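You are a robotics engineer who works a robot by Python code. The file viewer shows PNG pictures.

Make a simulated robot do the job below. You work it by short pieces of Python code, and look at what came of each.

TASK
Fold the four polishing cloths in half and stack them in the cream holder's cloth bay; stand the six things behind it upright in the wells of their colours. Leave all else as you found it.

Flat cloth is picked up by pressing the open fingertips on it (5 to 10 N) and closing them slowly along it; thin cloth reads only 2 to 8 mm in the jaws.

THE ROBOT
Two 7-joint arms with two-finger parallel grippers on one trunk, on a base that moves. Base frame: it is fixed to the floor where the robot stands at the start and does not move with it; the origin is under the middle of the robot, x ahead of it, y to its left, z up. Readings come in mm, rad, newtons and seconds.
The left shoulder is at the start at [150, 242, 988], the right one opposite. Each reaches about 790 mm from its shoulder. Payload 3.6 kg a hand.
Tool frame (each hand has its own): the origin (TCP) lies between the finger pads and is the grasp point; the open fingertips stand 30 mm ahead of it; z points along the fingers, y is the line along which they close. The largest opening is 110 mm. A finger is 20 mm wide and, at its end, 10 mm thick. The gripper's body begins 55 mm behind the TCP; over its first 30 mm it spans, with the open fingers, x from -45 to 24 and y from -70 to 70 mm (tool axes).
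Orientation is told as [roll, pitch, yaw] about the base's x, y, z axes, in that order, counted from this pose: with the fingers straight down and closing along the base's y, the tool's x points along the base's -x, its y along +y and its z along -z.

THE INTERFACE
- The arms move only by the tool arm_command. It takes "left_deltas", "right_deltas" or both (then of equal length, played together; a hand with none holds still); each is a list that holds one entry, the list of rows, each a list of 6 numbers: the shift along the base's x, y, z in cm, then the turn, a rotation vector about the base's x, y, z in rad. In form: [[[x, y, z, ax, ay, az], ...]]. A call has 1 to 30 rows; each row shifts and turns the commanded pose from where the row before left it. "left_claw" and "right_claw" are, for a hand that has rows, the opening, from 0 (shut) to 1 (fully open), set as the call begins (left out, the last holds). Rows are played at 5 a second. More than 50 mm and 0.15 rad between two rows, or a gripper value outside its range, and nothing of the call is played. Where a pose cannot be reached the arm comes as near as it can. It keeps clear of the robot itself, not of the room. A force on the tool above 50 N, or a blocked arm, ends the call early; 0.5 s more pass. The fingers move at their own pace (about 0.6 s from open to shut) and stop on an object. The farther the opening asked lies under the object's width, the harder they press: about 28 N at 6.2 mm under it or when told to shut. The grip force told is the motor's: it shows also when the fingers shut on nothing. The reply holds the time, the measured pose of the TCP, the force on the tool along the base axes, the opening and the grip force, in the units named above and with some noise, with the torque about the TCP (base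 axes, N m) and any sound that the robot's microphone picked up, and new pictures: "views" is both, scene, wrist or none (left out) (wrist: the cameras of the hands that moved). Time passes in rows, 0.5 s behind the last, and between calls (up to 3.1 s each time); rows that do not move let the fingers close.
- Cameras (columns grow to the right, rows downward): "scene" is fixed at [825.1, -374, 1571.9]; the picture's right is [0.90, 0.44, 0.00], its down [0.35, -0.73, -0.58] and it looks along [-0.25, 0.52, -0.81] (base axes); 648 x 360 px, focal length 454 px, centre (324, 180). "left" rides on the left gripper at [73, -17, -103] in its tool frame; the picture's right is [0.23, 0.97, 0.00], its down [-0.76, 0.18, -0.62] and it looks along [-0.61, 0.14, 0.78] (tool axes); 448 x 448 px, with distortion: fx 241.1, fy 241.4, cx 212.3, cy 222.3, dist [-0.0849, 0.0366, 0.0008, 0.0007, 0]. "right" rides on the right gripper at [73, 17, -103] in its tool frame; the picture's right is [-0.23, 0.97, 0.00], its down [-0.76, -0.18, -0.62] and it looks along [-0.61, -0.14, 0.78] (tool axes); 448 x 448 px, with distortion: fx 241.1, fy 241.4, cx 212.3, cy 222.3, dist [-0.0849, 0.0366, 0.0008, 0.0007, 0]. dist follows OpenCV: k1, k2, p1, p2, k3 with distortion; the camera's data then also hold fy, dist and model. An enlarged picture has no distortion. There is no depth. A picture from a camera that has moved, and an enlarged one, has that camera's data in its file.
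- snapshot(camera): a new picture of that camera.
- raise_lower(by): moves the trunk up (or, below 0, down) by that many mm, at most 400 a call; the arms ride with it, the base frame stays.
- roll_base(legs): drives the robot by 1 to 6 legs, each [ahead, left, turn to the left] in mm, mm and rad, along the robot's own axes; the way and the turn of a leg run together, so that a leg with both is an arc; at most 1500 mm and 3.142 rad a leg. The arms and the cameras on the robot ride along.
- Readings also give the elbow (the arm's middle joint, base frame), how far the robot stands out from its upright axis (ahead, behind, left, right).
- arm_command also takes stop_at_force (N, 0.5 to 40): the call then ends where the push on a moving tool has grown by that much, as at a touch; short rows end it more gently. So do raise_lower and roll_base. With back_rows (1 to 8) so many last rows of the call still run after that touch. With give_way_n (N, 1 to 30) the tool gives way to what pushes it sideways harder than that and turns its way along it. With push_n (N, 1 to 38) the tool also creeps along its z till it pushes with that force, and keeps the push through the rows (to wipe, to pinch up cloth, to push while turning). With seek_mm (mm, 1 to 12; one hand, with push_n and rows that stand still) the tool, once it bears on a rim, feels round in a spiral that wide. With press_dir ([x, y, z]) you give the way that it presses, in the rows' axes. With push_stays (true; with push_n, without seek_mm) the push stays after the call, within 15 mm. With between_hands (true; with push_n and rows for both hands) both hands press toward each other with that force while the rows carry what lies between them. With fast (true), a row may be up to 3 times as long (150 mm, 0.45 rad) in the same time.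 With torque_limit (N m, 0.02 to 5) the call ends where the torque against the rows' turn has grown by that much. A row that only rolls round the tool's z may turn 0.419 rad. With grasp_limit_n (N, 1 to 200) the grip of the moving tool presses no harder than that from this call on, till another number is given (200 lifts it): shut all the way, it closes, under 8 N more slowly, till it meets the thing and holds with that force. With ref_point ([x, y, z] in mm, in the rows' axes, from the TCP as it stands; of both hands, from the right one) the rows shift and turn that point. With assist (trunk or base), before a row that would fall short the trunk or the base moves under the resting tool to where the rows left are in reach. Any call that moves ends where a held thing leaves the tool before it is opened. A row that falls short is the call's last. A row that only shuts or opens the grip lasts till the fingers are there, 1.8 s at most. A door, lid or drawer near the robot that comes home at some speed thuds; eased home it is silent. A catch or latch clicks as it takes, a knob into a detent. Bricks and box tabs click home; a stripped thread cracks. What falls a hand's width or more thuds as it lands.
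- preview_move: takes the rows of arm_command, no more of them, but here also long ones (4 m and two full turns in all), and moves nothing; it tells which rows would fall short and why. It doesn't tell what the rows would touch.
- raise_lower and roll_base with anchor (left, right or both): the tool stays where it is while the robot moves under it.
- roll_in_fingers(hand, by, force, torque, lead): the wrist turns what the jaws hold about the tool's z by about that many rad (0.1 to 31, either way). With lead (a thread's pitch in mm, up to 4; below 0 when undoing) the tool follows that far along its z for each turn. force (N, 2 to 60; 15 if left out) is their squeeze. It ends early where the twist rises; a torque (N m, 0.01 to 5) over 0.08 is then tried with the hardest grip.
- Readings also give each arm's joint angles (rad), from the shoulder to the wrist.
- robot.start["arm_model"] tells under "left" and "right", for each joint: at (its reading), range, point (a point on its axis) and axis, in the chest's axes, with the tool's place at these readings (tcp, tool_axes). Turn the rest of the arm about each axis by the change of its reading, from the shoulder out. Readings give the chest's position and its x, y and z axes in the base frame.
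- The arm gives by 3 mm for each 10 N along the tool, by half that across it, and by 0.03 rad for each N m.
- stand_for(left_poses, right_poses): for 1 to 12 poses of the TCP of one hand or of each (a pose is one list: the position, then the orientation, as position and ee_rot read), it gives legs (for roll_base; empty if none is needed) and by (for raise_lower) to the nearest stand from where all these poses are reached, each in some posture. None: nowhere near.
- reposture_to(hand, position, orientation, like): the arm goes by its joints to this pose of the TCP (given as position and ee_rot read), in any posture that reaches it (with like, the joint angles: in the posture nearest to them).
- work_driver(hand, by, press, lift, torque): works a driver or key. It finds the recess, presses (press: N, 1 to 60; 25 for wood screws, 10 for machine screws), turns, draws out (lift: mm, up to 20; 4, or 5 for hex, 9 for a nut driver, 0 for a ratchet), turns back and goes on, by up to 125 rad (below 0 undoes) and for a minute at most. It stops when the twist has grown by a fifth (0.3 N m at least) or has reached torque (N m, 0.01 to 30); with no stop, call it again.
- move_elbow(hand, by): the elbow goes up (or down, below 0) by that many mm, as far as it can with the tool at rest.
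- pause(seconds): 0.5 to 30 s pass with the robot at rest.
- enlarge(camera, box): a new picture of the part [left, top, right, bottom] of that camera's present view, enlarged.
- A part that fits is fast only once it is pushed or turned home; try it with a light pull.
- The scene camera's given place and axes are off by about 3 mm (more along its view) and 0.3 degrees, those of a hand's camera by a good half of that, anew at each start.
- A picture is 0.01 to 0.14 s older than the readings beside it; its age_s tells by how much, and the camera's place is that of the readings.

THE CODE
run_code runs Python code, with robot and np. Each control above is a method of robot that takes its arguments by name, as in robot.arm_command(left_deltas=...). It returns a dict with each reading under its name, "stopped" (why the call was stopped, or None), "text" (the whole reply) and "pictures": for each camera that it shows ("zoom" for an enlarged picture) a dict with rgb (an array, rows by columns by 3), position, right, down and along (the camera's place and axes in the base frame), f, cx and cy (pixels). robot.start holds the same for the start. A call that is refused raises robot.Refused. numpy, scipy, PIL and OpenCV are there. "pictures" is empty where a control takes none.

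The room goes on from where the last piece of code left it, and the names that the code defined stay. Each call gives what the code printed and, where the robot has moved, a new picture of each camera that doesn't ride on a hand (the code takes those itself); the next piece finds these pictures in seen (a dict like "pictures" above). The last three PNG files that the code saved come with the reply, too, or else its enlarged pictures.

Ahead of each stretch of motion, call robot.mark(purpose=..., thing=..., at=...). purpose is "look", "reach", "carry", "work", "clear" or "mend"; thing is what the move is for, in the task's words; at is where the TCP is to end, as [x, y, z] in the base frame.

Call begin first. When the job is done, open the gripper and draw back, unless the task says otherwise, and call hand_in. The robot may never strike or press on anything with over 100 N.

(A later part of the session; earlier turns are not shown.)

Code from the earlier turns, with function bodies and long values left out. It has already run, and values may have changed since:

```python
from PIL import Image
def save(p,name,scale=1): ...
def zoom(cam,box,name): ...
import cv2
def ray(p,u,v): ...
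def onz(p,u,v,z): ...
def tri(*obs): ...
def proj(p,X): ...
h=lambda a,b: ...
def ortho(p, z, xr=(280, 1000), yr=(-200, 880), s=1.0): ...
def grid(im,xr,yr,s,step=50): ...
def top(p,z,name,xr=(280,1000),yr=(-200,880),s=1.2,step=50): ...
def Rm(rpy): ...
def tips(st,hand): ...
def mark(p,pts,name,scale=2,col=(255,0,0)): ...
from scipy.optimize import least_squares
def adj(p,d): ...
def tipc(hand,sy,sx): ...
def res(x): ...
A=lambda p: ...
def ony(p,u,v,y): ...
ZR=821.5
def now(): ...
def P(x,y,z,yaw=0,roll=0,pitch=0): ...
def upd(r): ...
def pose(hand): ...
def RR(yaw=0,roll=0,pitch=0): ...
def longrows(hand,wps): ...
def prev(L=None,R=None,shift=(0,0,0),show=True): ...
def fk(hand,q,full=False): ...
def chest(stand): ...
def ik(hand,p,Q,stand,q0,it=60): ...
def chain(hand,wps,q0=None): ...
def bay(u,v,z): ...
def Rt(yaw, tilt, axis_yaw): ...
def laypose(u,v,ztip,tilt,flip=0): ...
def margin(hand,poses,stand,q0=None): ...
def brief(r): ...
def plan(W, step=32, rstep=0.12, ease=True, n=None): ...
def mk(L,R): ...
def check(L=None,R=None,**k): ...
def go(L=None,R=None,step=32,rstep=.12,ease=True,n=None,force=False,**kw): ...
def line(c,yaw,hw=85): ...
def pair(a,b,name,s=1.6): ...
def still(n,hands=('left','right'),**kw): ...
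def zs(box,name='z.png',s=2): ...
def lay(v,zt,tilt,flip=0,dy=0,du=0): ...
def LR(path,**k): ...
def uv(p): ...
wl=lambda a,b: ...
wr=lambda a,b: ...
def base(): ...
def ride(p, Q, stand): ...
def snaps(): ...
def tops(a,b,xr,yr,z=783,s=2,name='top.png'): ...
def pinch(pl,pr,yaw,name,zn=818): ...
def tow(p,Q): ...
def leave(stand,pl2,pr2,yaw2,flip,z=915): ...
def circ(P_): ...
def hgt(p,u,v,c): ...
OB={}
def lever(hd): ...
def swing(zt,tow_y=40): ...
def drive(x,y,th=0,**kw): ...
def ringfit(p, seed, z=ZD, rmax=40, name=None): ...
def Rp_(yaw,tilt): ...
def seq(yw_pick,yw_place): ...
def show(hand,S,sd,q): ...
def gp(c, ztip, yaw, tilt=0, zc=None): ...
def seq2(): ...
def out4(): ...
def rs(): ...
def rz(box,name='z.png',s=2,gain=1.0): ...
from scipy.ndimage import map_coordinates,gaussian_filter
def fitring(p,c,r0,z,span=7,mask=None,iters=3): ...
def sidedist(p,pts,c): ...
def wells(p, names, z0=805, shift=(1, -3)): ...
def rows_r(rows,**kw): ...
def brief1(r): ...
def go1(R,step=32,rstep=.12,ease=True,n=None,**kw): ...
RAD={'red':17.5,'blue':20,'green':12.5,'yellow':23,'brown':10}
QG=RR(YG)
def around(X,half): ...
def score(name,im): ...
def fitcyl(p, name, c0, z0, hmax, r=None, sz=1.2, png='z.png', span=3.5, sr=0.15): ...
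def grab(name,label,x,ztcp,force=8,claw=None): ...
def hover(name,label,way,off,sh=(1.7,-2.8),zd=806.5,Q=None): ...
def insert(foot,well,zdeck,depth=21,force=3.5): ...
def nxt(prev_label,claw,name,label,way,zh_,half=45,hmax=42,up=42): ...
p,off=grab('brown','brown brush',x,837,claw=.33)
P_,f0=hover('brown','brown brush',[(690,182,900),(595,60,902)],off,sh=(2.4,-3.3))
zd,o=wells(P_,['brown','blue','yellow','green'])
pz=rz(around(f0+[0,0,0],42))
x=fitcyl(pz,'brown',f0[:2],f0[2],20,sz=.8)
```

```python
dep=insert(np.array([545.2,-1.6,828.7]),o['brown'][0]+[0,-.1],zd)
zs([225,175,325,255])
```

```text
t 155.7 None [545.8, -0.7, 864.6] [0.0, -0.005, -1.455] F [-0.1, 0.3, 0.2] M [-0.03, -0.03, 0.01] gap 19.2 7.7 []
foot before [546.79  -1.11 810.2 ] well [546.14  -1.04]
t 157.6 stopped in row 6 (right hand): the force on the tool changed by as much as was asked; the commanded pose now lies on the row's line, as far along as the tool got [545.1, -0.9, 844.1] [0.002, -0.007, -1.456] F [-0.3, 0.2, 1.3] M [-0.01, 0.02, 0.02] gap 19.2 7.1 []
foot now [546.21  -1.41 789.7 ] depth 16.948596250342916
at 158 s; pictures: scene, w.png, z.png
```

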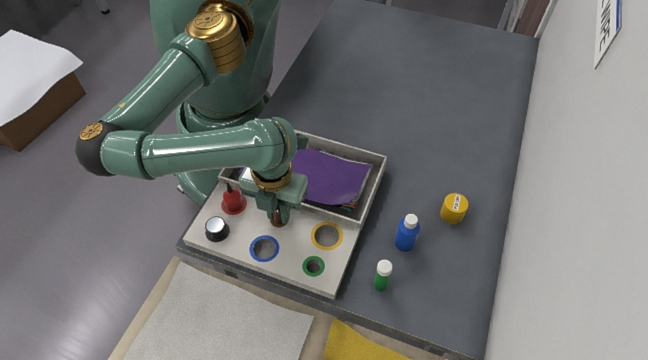

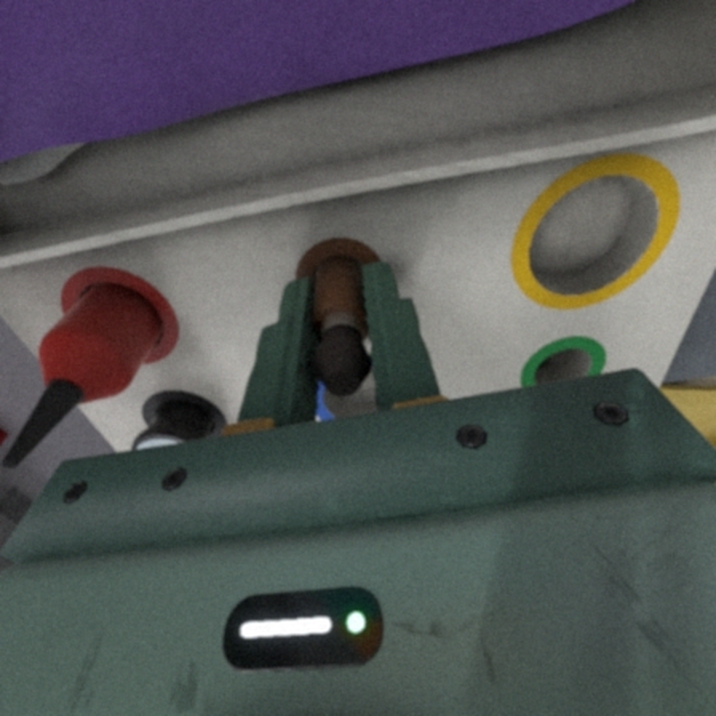

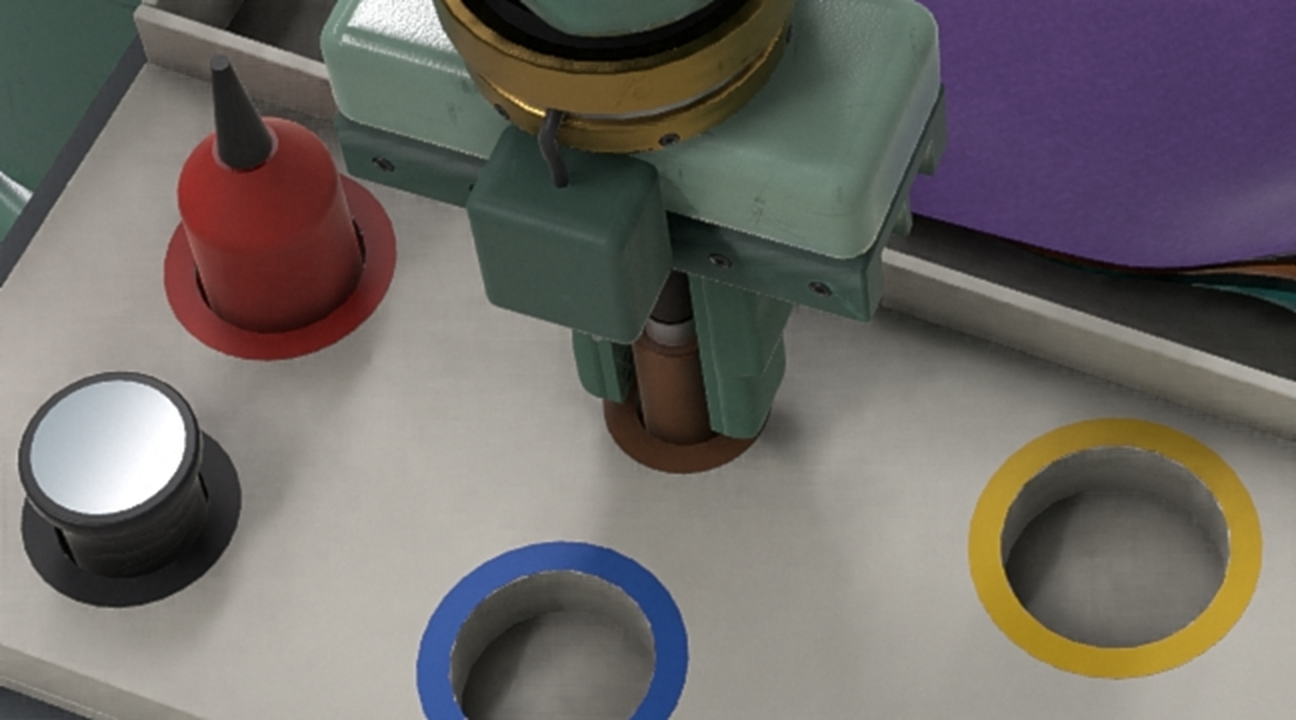

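```python
x=nxt('brown brush',.53,'blue','blue bottle',[(590,18,922)],925,half=50,hmax=52,up=60)
```

```text
t 158.3 None [545.6, -0.8, 844.6] [0.0, -0.007, -1.456] F [0.1, 0.2, 0.0] M [-0.02, 0.0, 0.02] gap 58.1 0.3 []
t 161.0 None [784.8, 70.7, 924.0] [-0.002, 0.005, -1.449] F [-0.3, 0.0, 0.3] M [0.01, -0.04, 0.01] gap 58.1 0.0 []
blue axis/z/r [784.19  68.49 783.38  19.98] rms 0.04 64
at 161 s; pictures: scene, w.png, z.png
```

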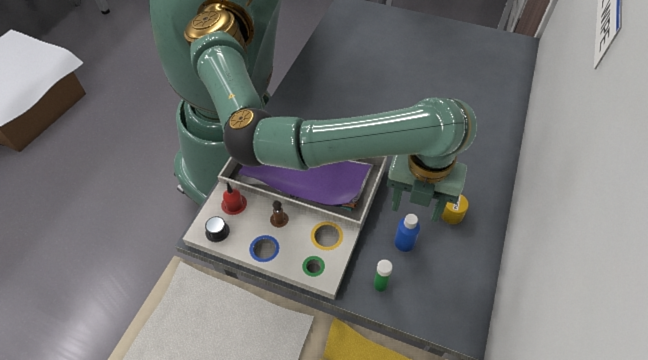

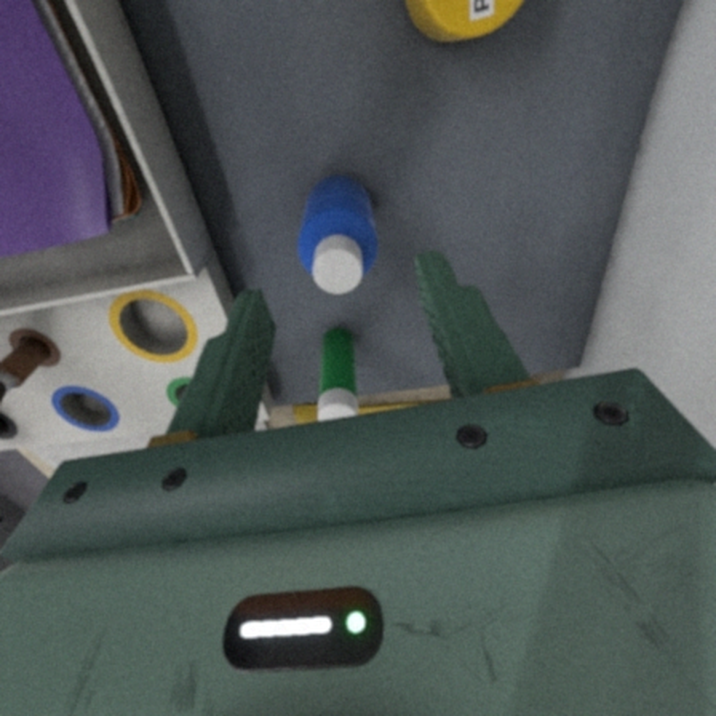

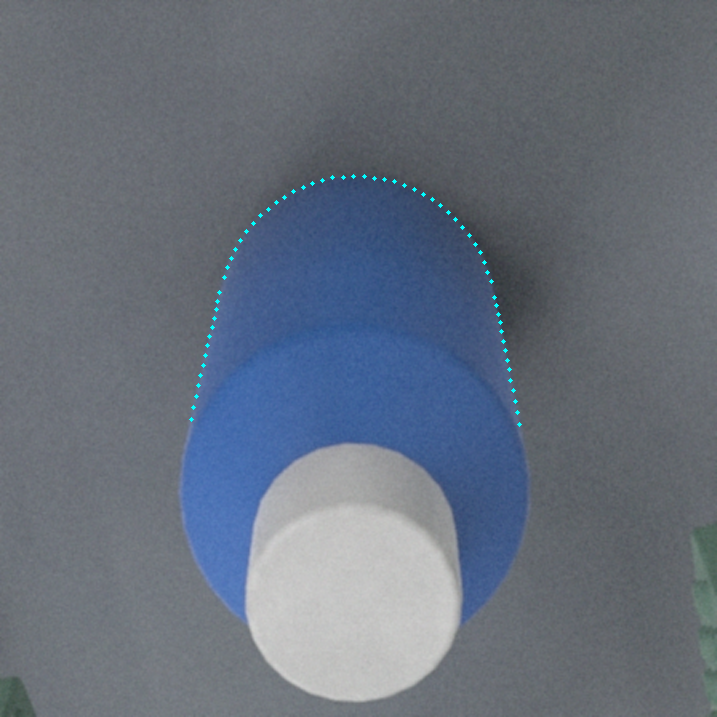

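```python
import inspect
def fitfoot(p,name,c0,z0,png='z.png'):
    # only the foot's arc against the well's inside; radius and height known
    r=RAD[name];o=np.asarray(p['position']);c=np.array(c0,float);img=np.asarray(p['rgb']);sc=score(name,img)*(gaussian_filter(img.astype(float),(1,1,0)).sum(2)+20)
    for it in range(3):
        v=o[:2]-c;a0=np.arctan2(v[1],v[0]);rr=np.arange(-2.2,2.2,.05);U=[];PP=[]
        for a in a0+np.linspace(-1,1,41)*.95:
            X=np.c_[c+(r+rr)[:,None]*[np.cos(a),np.sin(a)],np.full(len(rr),z0)];u_=proj(p,X)
            gr=-np.gradient(gaussian_filter(map_coordinates(sc,[u_[:,1]-.5,u_[:,0]-.5],order=1),3));i=gr.argmax();U.append(u_[i]);PP.append(X[i,:2])
        s=least_squares(lambda q:np.linalg.norm(np.array(PP)-q,axis=1)-r,c,loss='cauchy',f_scale=.15);c=s.x
    im=cv2.resize((255*(img/255.)**(1/1.4)).astype('uint8'),None,fx=1.6,fy=1.6,interpolation=cv2.INTER_CUBIC)
    for u_ in U: cv2.circle(im,(int(u_[0]*1.6),int(u_[1]*1.6)),2,(0,255,255),-1)
    Image.fromarray(im).save(png);print('foot',c,'rms',np.sqrt(np.mean(s.fun**2)).round(2));return np.r_[c,z0]
p,off=grab('blue','blue bottle',x,843,force=11)
P_,f0=hover('blue','blue bottle',[(725,32,902),(620,-52,902)],off,sh=(2.0,-3.5))
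zd,o=wells(P_,['blue','yellow','green'])
pz=rz(around(f0+[0,0,5],58));x=fitfoot(pz,'blue',f0[:2],f0[2]);print(f0)
```

```text
t 162.4 None [783.1, 66.8, 843.4] [0.002, 0.002, -1.449] F [-0.1, 0.1, 0.0] M [-0.01, -0.01, 0.01] gap 58.1 0.1 []
t 163.9 None [783.2, 67.2, 843.4] [0.0, -0.003, -1.448] F [-0.2, 0.3, 0.1] M [-0.03, -0.02, 0.02] gap 38.6 8.6 []
t 166.6 None [550.4, -68.8, 888.7] [0.0, 0.002, -1.449] F [0.1, 0.3, -0.9] M [-0.03, 0.0, 0.01] gap 38.6 8.6 []
deck 806.55 {'blue': ([550.59, -68.88], np.float64(-0.06), 78, [1.9, -3.1]), 'yellow': ([645.56, 5.86], np.float64(0.04), 68, [2.4, -3.8]), 'green': ([650.32, -62.04], np.float64(0.07), 120, [2.0, -4.0])}
foot [551.12 -68.12] rms 0.05
[551.08 -68.6  828.68]
at 167 s; pictures: scene, w.png, z.png
```

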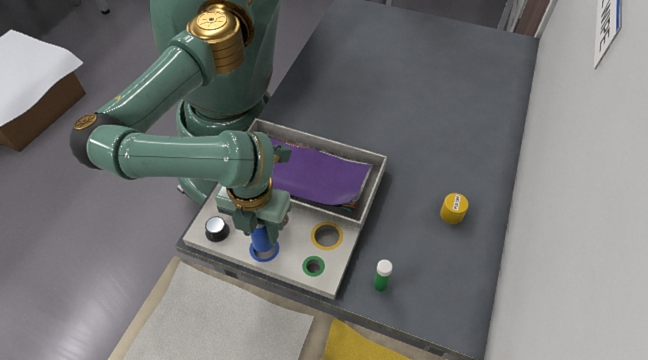

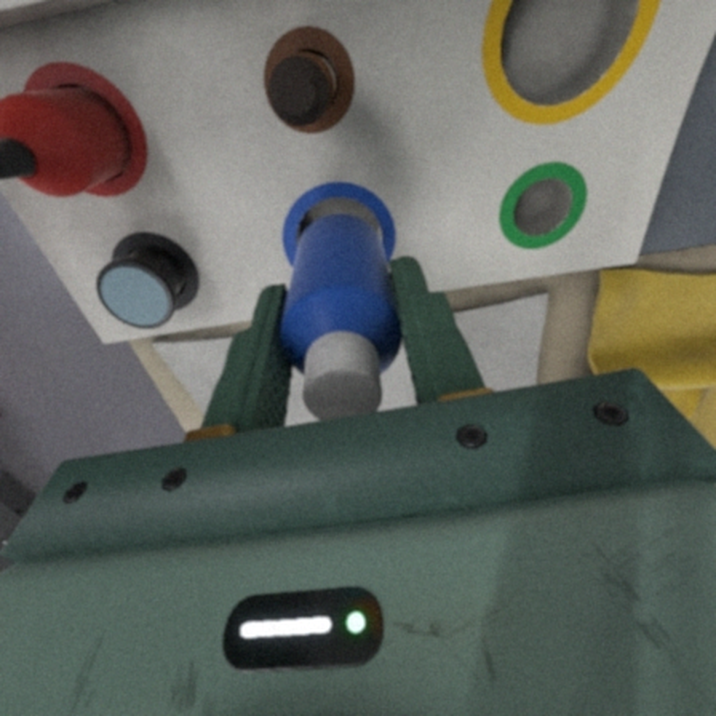

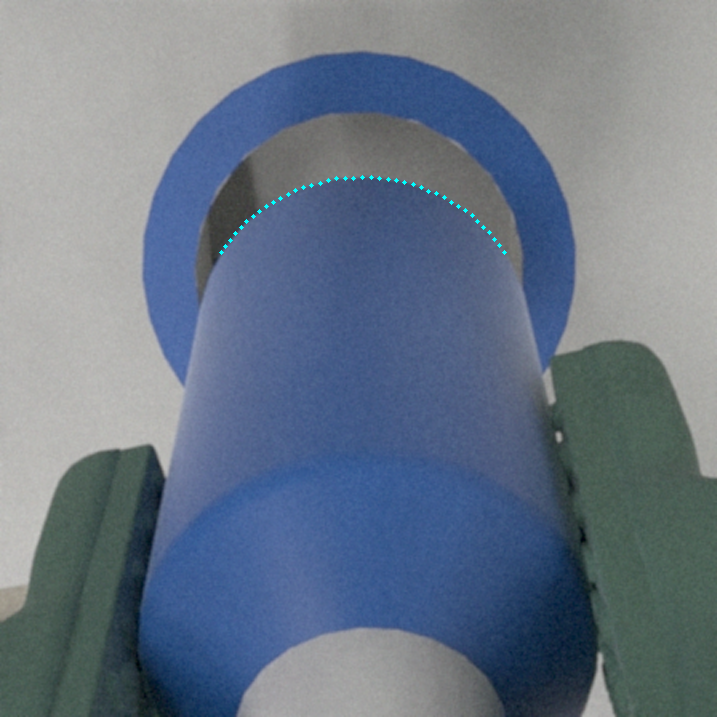

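```python
dep=insert(x,o['blue'][0],zd)
if dep>15:
    zs([215,205,315,285],name='z1.png',s=1.5)
    x=nxt('blue bottle',.48,'green','green tube',[(600,-62,925)],920,half=42,hmax=55,up=62)
```

```text
t 167.5 None [549.8, -69.5, 870.3] [0.002, 0.002, -1.449] F [-0.4, 0.2, -0.5] M [-0.01, -0.06, 0.01] gap 38.6 8.6 []
foot before [550.64 -68.81 810.28] well [550.59 -68.88]
t 169.4 stopped in row 6 (right hand): the force on the tool changed by as much as was asked; the commanded pose now lies on the row's line, as far along as the tool got [549.8, -69.6, 850.3] [0.0, 0.002, -1.449] F [-0.3, 0.0, -0.7] M [0.01, -0.03, 0.01] gap 38.6 9.0 []
foot now [550.52 -68.92 790.28] depth 16.269948466593632
t 170.2 None [549.6, -70.2, 849.6] [0.0, 0.002, -1.449] F [-0.4, 0.1, 0.0] M [-0.01, -0.06, 0.01] gap 52.7 0.0 []
t 172.7 None [774.2, -32.6, 920.6] [-0.002, 0.002, -1.45] F [-0.4, 0.4, 0.1] M [-0.03, -0.05, 0.02] gap 52.7 0.1 []
green axis/z/r [772.33 -33.73 783.42  12.47] rms 0.04 64
at 173 s; pictures: scene, z1.png, w.png, z.png
```

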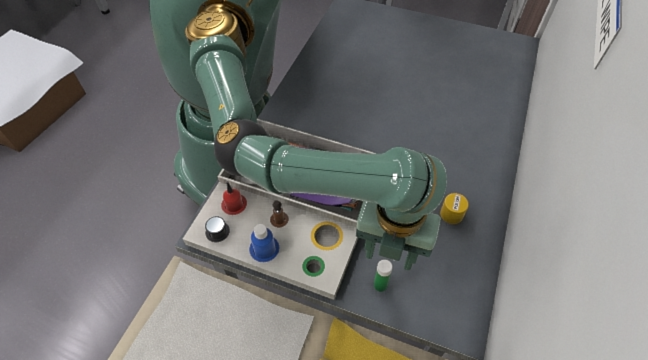

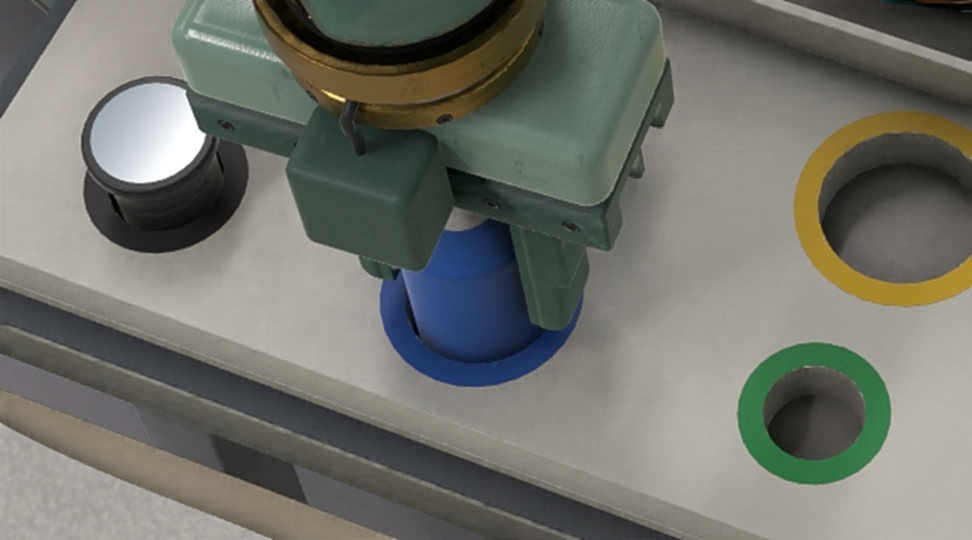

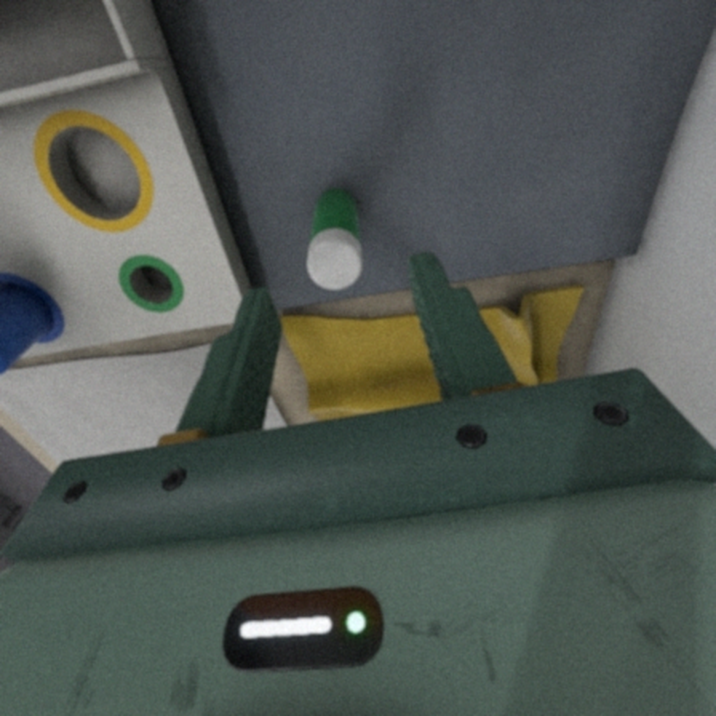

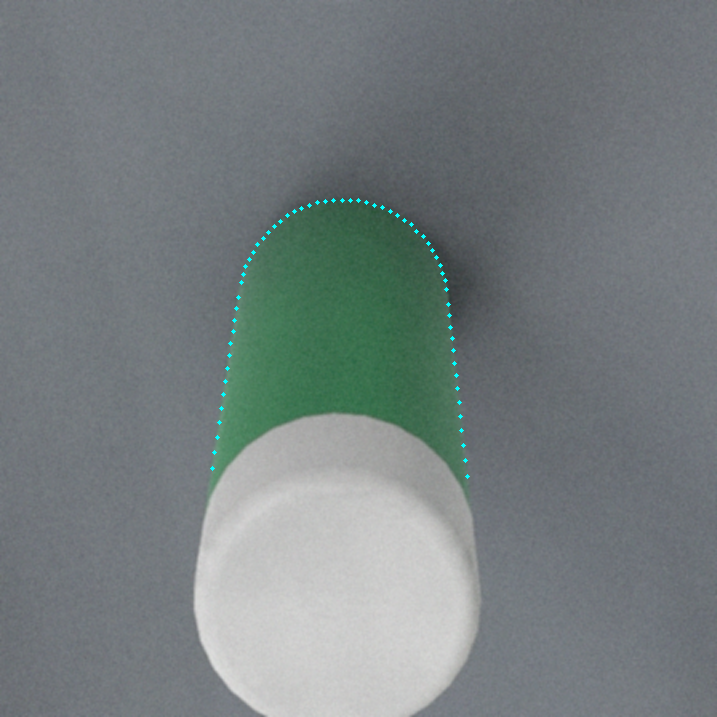

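```python
p,off=grab('green','green tube',x,838,force=8,claw=.4)
P_,f0=hover('green','green tube',[(735,-42,891)],off,sh=(2.0,-3.8))
zd,o=wells(P_,['green','yellow'])
pz=rz(around(f0+[0,0,0],46));x=fitfoot(pz,'green',f0[:2],f0[2]);print(f0)
```

```text
t 174.1 None [772.4, -33.4, 837.6] [0.007, -0.005, -1.45] F [-0.4, 0.3, 0.3] M [-0.03, -0.06, 0.01] gap 44.8 0.1 []
t 176.0 None [772.1, -34.4, 837.7] [0.004, -0.005, -1.45] F [0.1, 0.3, -0.1] M [-0.03, 0.02, 0.01] gap 24.3 8.3 []
t 177.8 None [649.1, -61.3, 882.6] [0.003, 0.0, -1.452] F [-0.1, 0.1, 0.1] M [-0.01, 0.01, 0.02] gap 24.3 8.6 []
deck 806.35 {'green': ([650.06, -61.75], np.float64(0.05), 83, [1.7, -3.7]), 'yellow': ([645.44, 6.05], np.float64(-0.05), 91, [2.3, -3.7])}
foot [650.31 -62.06] rms 0.04
[649.96 -61.2  828.32]
at 178 s; pictures: scene, w.png, z.png
```

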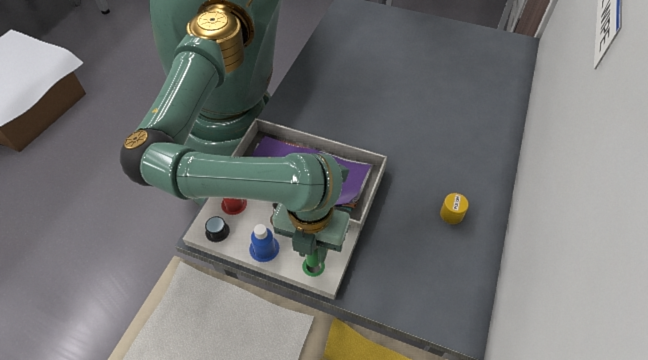

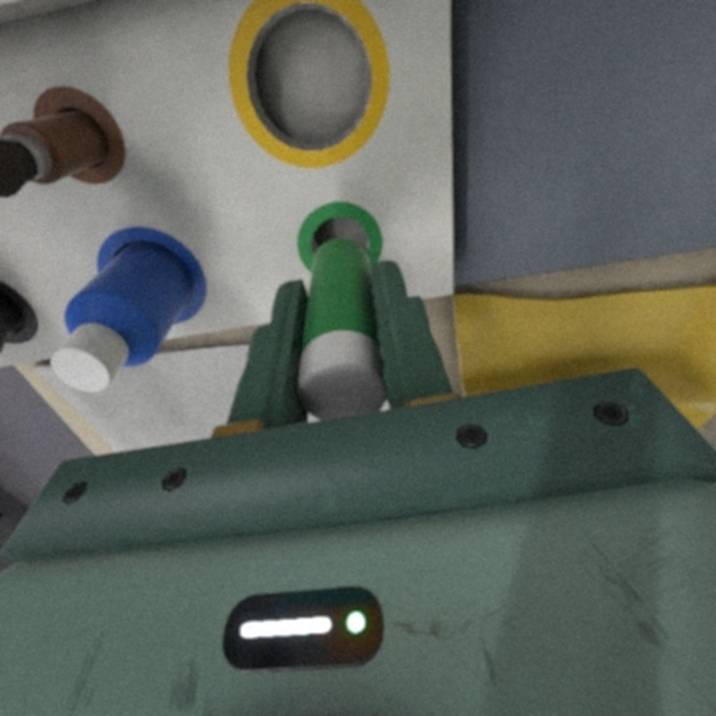

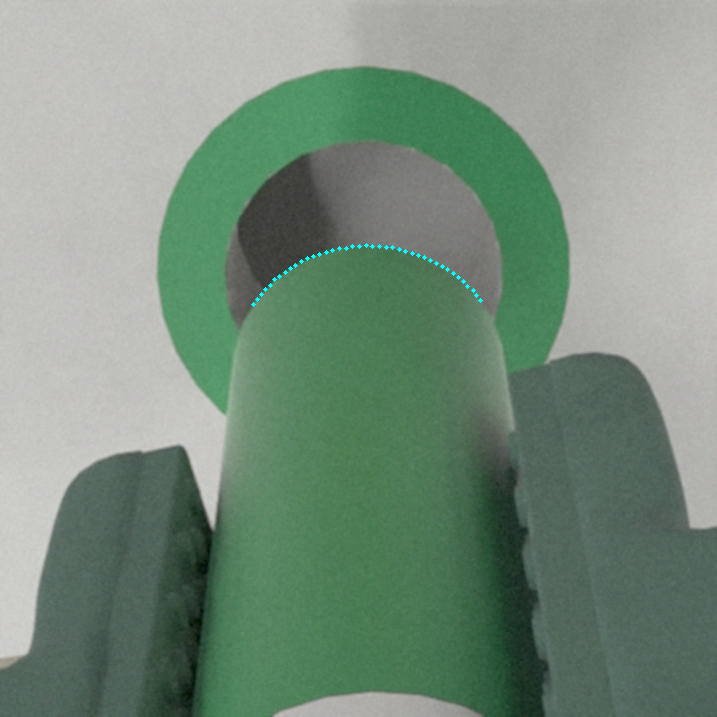

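```python
dep=insert(x,o['green'][0],zd)
if dep>15:
    zs([260,215,360,295],name='z1.png',s=1.5)
    x=nxt('green tube',.58,'yellow','yellow polish tin',[(682,-15,914)],885,half=52,hmax=28,up=56)
```

```text
t 178.9 None [648.9, -61.5, 865.1] [0.002, 0.0, -1.452] F [-0.2, 0.4, 0.0] M [-0.05, -0.01, 0.02] gap 24.3 8.1 []
foot before [650.06 -62.26 810.82] well [650.06 -61.75]
t 180.8 stopped in row 6 (right hand): the force on the tool changed by as much as was asked; the commanded pose now lies on the row's line, as far along as the tool got [648.9, -60.7, 844.0] [0.003, -0.002, -1.452] F [-0.3, 0.1, 1.7] M [-0.06, -0.01, 0.01] gap 24.3 8.3 []
foot now [650.13 -61.56 789.72] depth 16.62518749170067
t 181.6 None [648.9, -60.9, 843.5] [0.002, 0.0, -1.452] F [0.0, 0.5, -0.1] M [-0.04, 0.01, 0.01] gap 63.5 0.0 []
t 184.4 None [849.8, 172.1, 885.6] [-0.005, 0.002, -1.452] F [-0.4, 0.1, -0.2] M [-0.01, -0.05, 0.02] gap 63.5 0.2 []
yellow axis/z/r [849.04 170.17 783.28  22.97] rms 0.03 64
at 184 s; pictures: scene, z1.png, w.png, z.png
```

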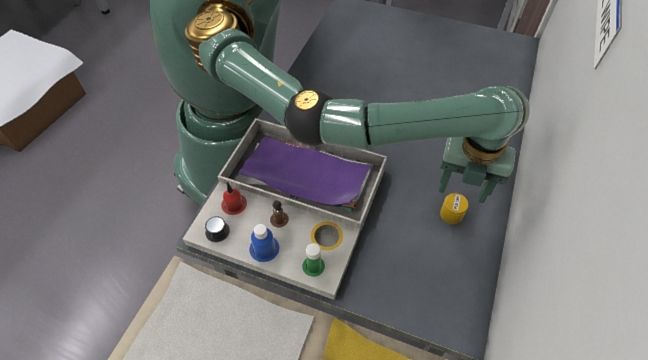

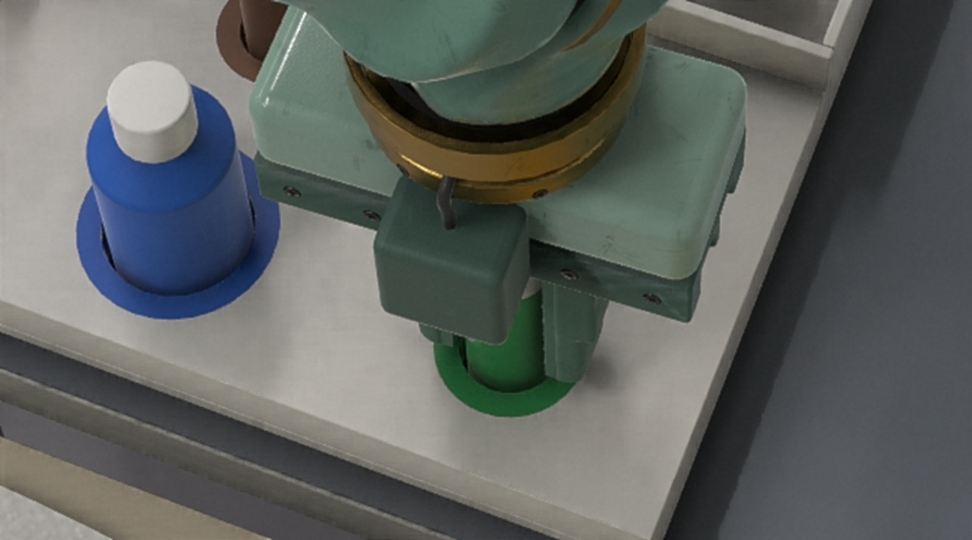

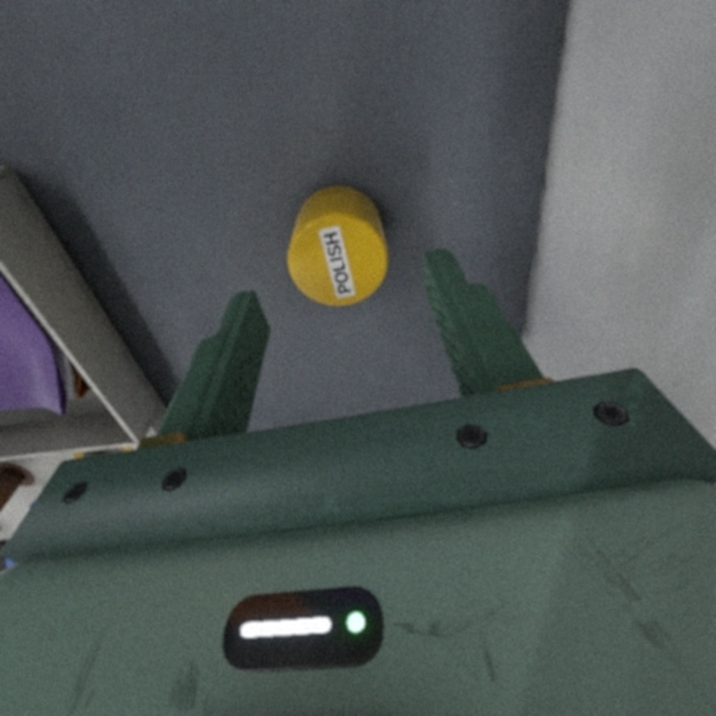

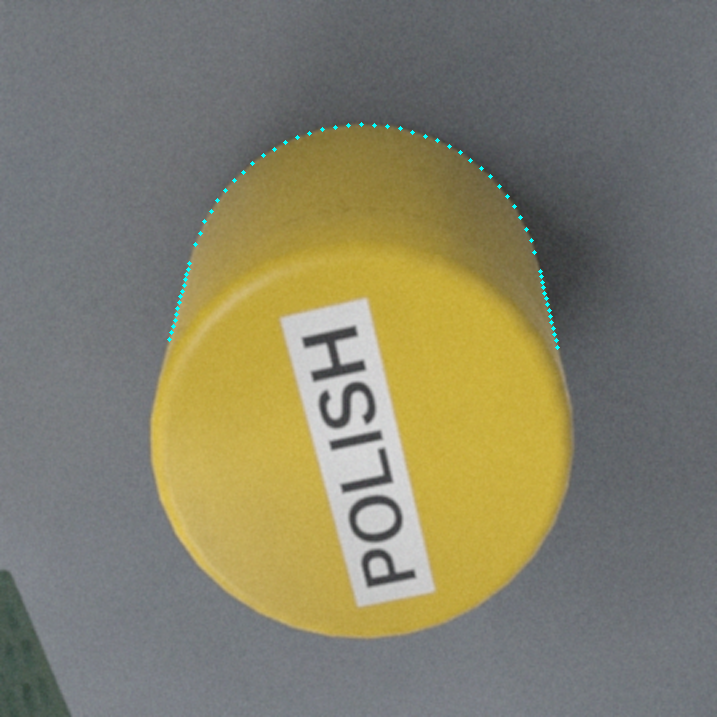

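```python
p,off=grab('yellow','yellow polish tin',x,833.5,force=12)
P_,f0=hover('yellow','yellow polish tin',[(790,122,893),(695,46,896)],off,sh=(2.4,-3.6))
zd,o=wells(P_,['yellow'],z0=806.5)
print(fitring(P_,o['yellow'][0],31.2,806.5))
pz=rz(around(f0+[0,0,5],62));x=fitfoot(pz,'yellow',f0[:2],f0[2]);print(f0)
```

```text
t 185.6 None [848.1, 169.5, 833.6] [0.003, 0.003, -1.45] F [0.2, -0.2, 0.2] M [0.04, 0.03, 0.02] gap 63.5 0.0 []
t 187.4 None [848.1, 169.5, 833.3] [0.0, 0.003, -1.45] F [0.2, 0.1, 0.1] M [0.0, 0.01, 0.02] gap 45.4 10.6 []
t 190.2 None [645.0, 6.4, 877.9] [0.004, -0.005, -1.45] F [-0.4, 0.4, -0.5] M [-0.04, -0.06, 0.02] gap 45.4 11.1 []
deck 805.7 {'yellow': ([645.8, 6.11], np.float64(0.0), 54, [2.7, -3.6])}
(array([645.84,   6.47]), np.float64(31.078584091067082), 54)
foot [646.36   5.74] rms 0.04
[645.92   6.26 827.89]
at 190 s; pictures: scene, w.png, z.png
```

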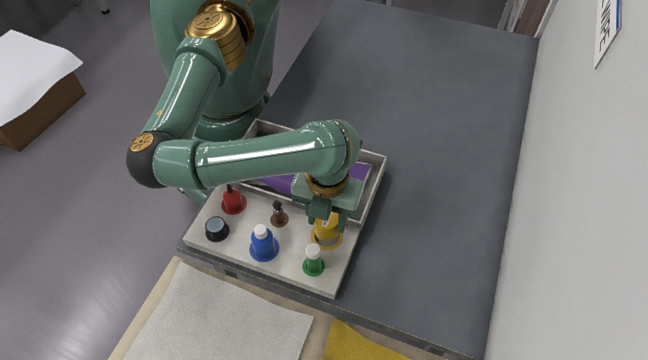

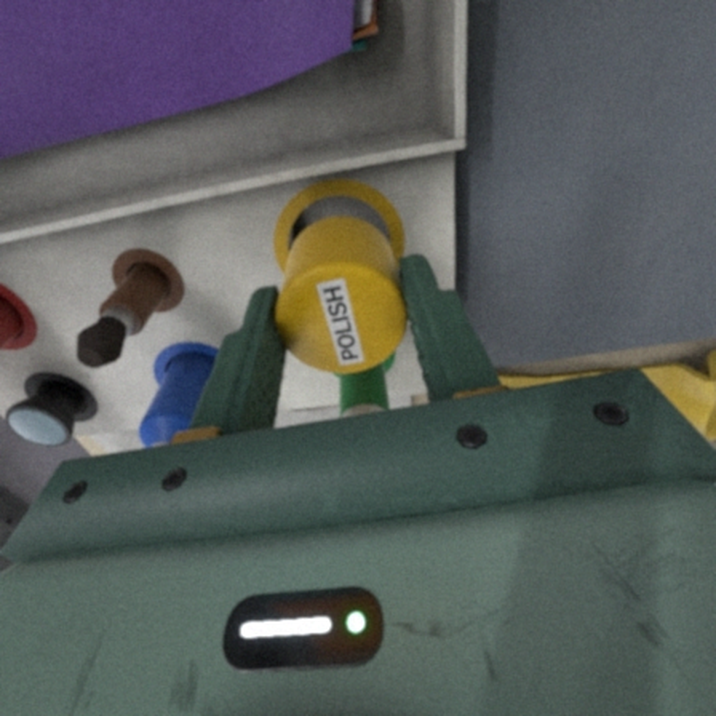

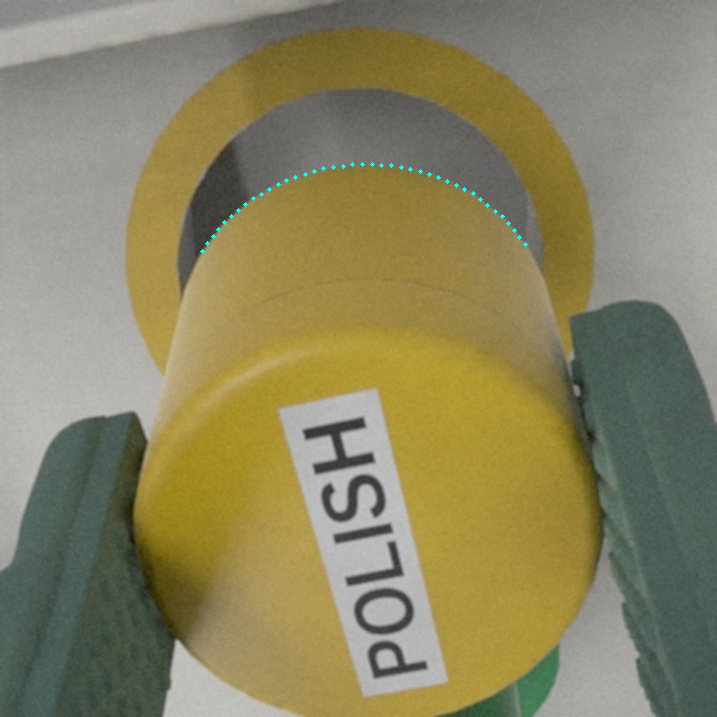

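```python
dep=insert(x,np.array([645.8,6.3]),806.4)
zs([275,190,375,270])
```

```text
t 191.0 None [644.0, 6.6, 860.6] [0.004, -0.007, -1.45] F [0.1, -0.1, -0.5] M [0.02, 0.01, 0.02] gap 45.4 10.9 []
foot before [645.37   5.84 810.59] well [645.8   6.3]
t 192.9 stopped in row 6 (right hand): the force on the tool changed by as much as was asked; the commanded pose now lies on the row's line, as far along as the tool got [644.6, 7.2, 840.3] [0.005, -0.007, -1.45] F [-0.1, 0.2, -0.6] M [-0.02, -0.02, 0.02] gap 45.4 10.5 []
foot now [646.02   6.45 790.29] depth 16.111523924919652
at 193 s; pictures: scene, w.png, z.png
```

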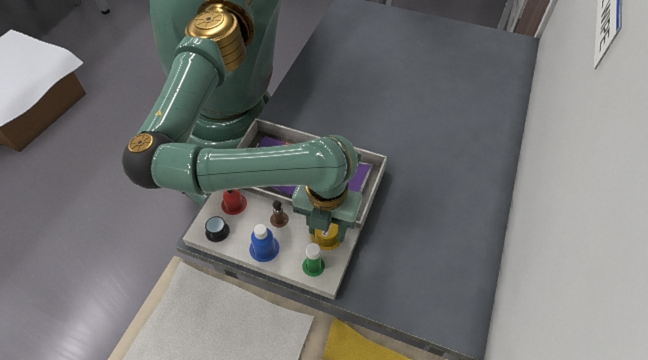

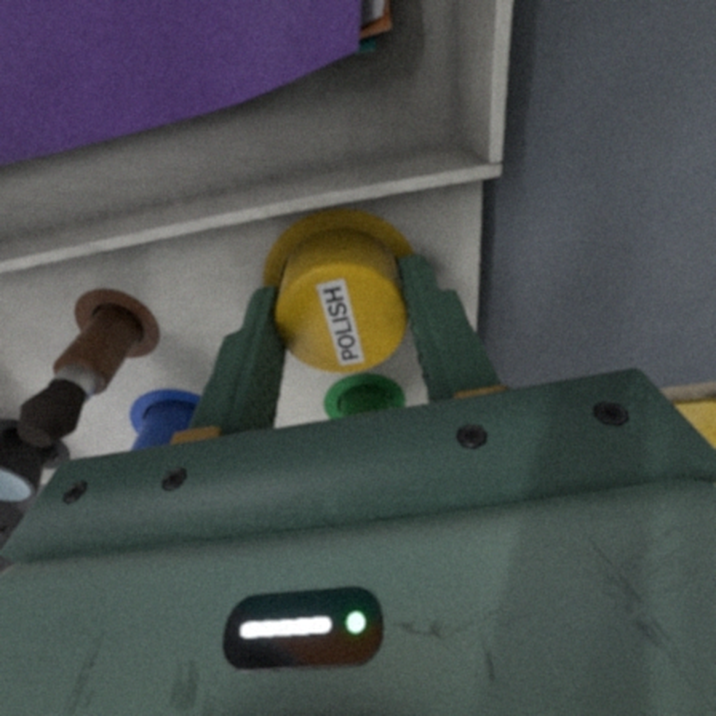

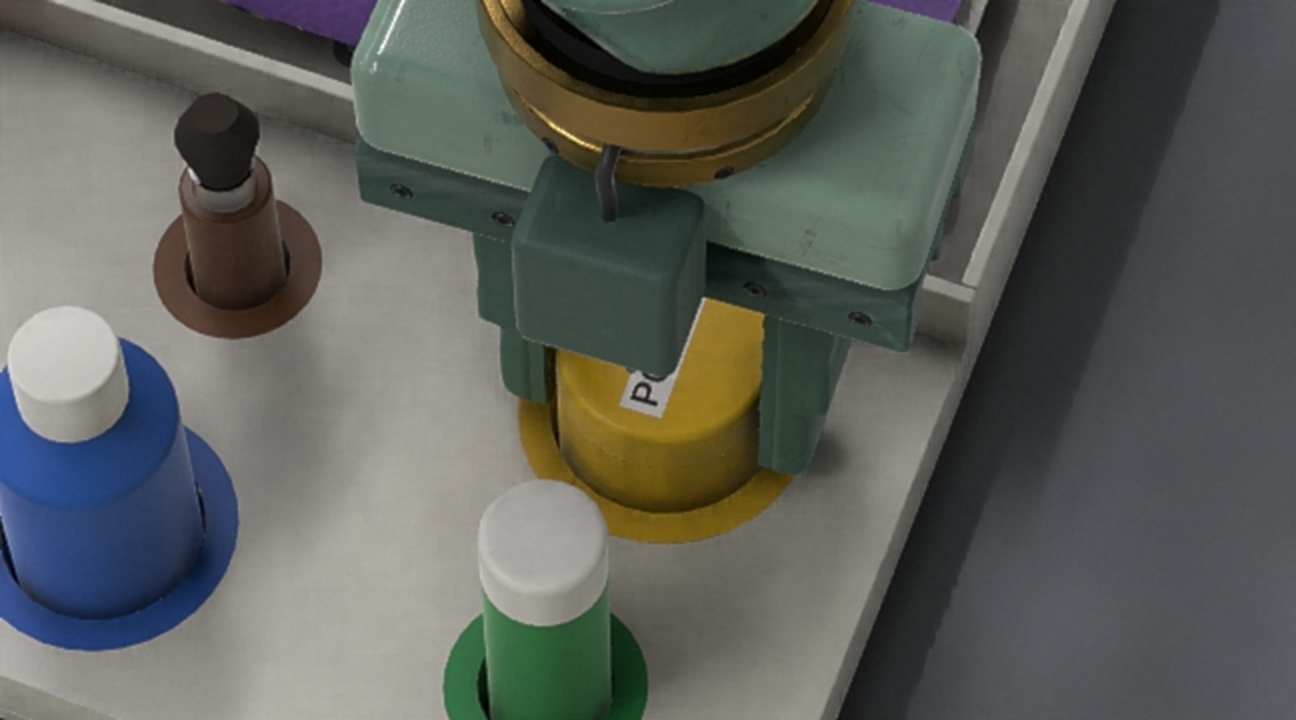

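```python
robot.mark(purpose='clear',thing='yellow polish tin',at=[600,330,985])
rows_r([(0,0,0)]*2,right_claw=.62)
p,Q=pose('right');pl,Ql=pose('left')
d=plan({'right':[(p+[0,4,55],Q),((635,110,950),QG),((600,330,985),QG)]},32,.12);print(robot.preview_move(**d)['text'])
n=len(d['right_deltas'][0]);d['left_deltas']=[[[0]*6]*n]
r=upd(robot.arm_command(**d,right_claw=.62,left_claw=1,views='wrist'));brief(r)
save(r['pictures']['right'],'w.png',2);PF=rz([60,60,360,260],name='z1.png')
PSF=zs([165,105,405,305])
```

```text
t 193.7 None [644.8, 6.9, 840.0] [0.004, -0.007, -1.45] F [-0.3, 0.5, 0.2] M [-0.05, -0.03, 0.02] gap 68.3 0.1 []
every row is in reach
t 197.0 stopped: None
  left [445.5, 839.0, 955.1] [0.004, -0.006, -2.623] F [-0.4, -0.2, -0.3] gap 109.6 g 0.0 q [2.39, 1.23, -1.53, 2.12, 2.87, -2.4, -1.0]
  right [599.3, 330.3, 985.6] [0.004, 0.007, -1.45] F [0.0, 0.0, -0.3] gap 68.3 g 0.1 q [2.22, 0.85, -1.26, 2.01, -2.17, 2.52, -1.18]
  left joints allow a turn about the tool's z of: [1.92, -4.189] | right joints allow a turn about the tool's z of: [4.363, -1.92] | robot x, y, heading: [86.1, 422.6, 0.247] | chest position: [218.0, 454.1, 996.8]
at 197 s; pictures: scene, w.png, z1.png, z.png
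```

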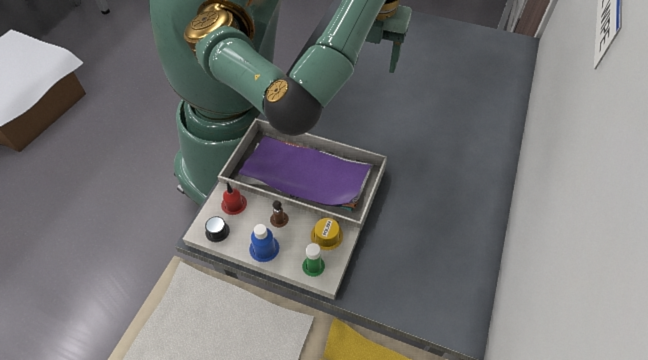

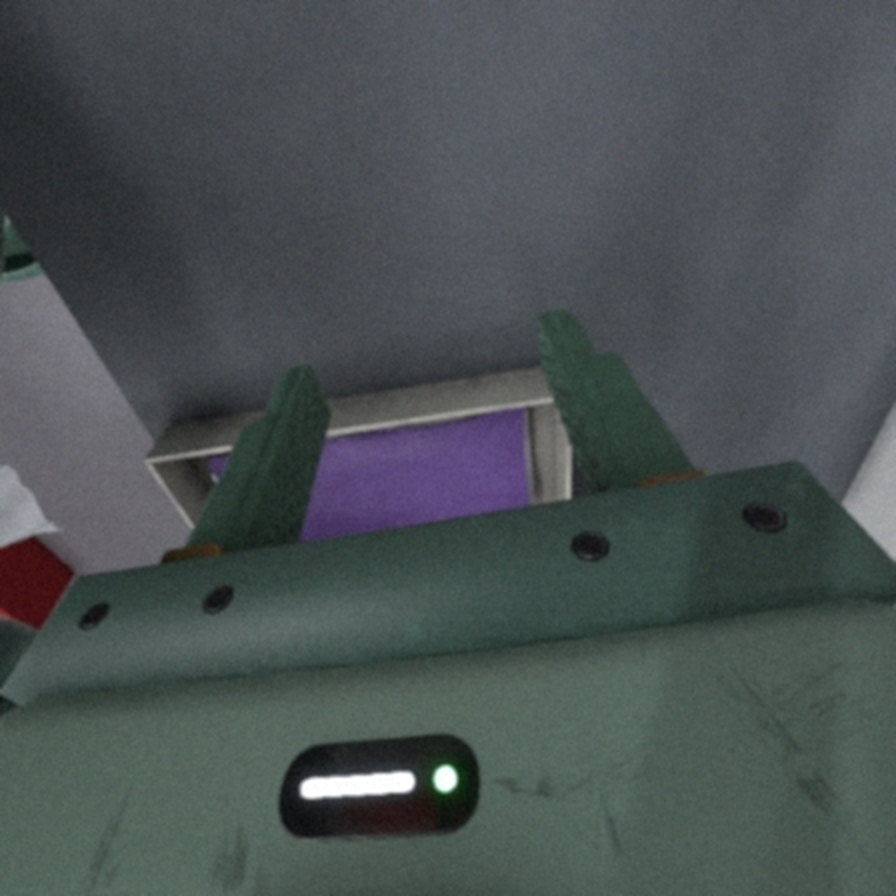

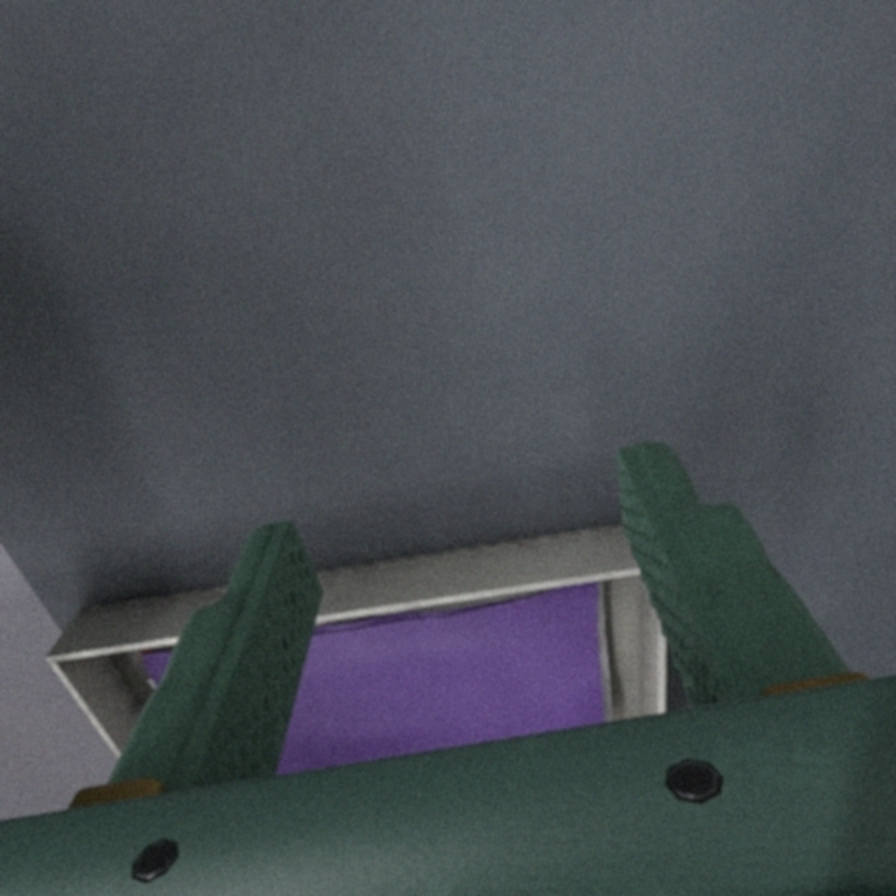

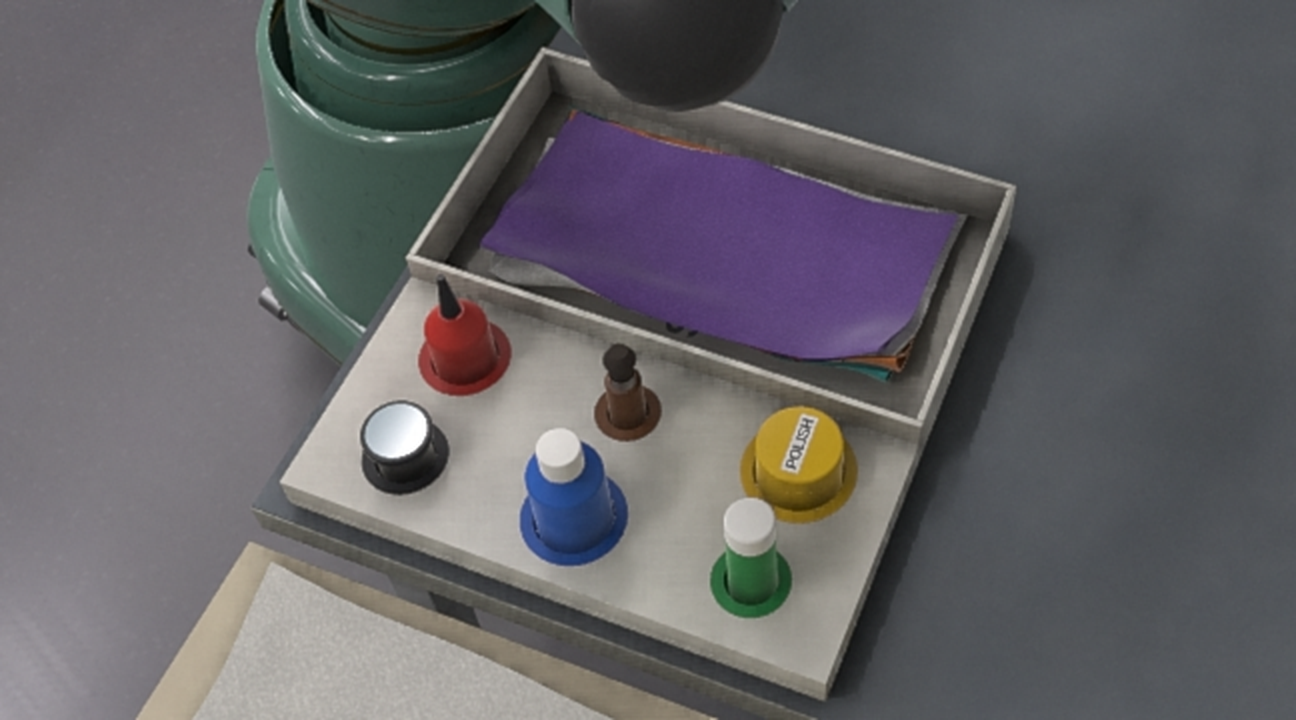

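```python
for nm,b in(('z1.png',[225,125,295,190]),('z2.png',[320,155,385,220])):
    p=robot.enlarge(camera='scene',box=b)['pictures']['zoom'];Image.fromarray((255*(p['rgb']/255.)**(1/1.4)).astype('uint8')).resize((1296,720),Image.LANCZOS).save(nm)
pa=A(PSF);print([uv(onz(pa,*h(*a),z)).round() for a,z in[((576,113),795),((961,213),795),((482,244),808),((890,345),808)]])
print('bay corners now',[uv(onz(pa,*h(*a),ZR)).round() for a in[(545,47),(1016,186),(407,260),(921,428)]])
```

```text
[array([-124.,   66.]), array([126.,  77.]), array([-125.,  -55.]), array([120., -36.])]
bay corners now [array([-154.,   89.]), array([154.,  88.]), array([-153.,  -89.]), array([155., -88.])]
at 197 s; pictures: z1.png, z2.png
```

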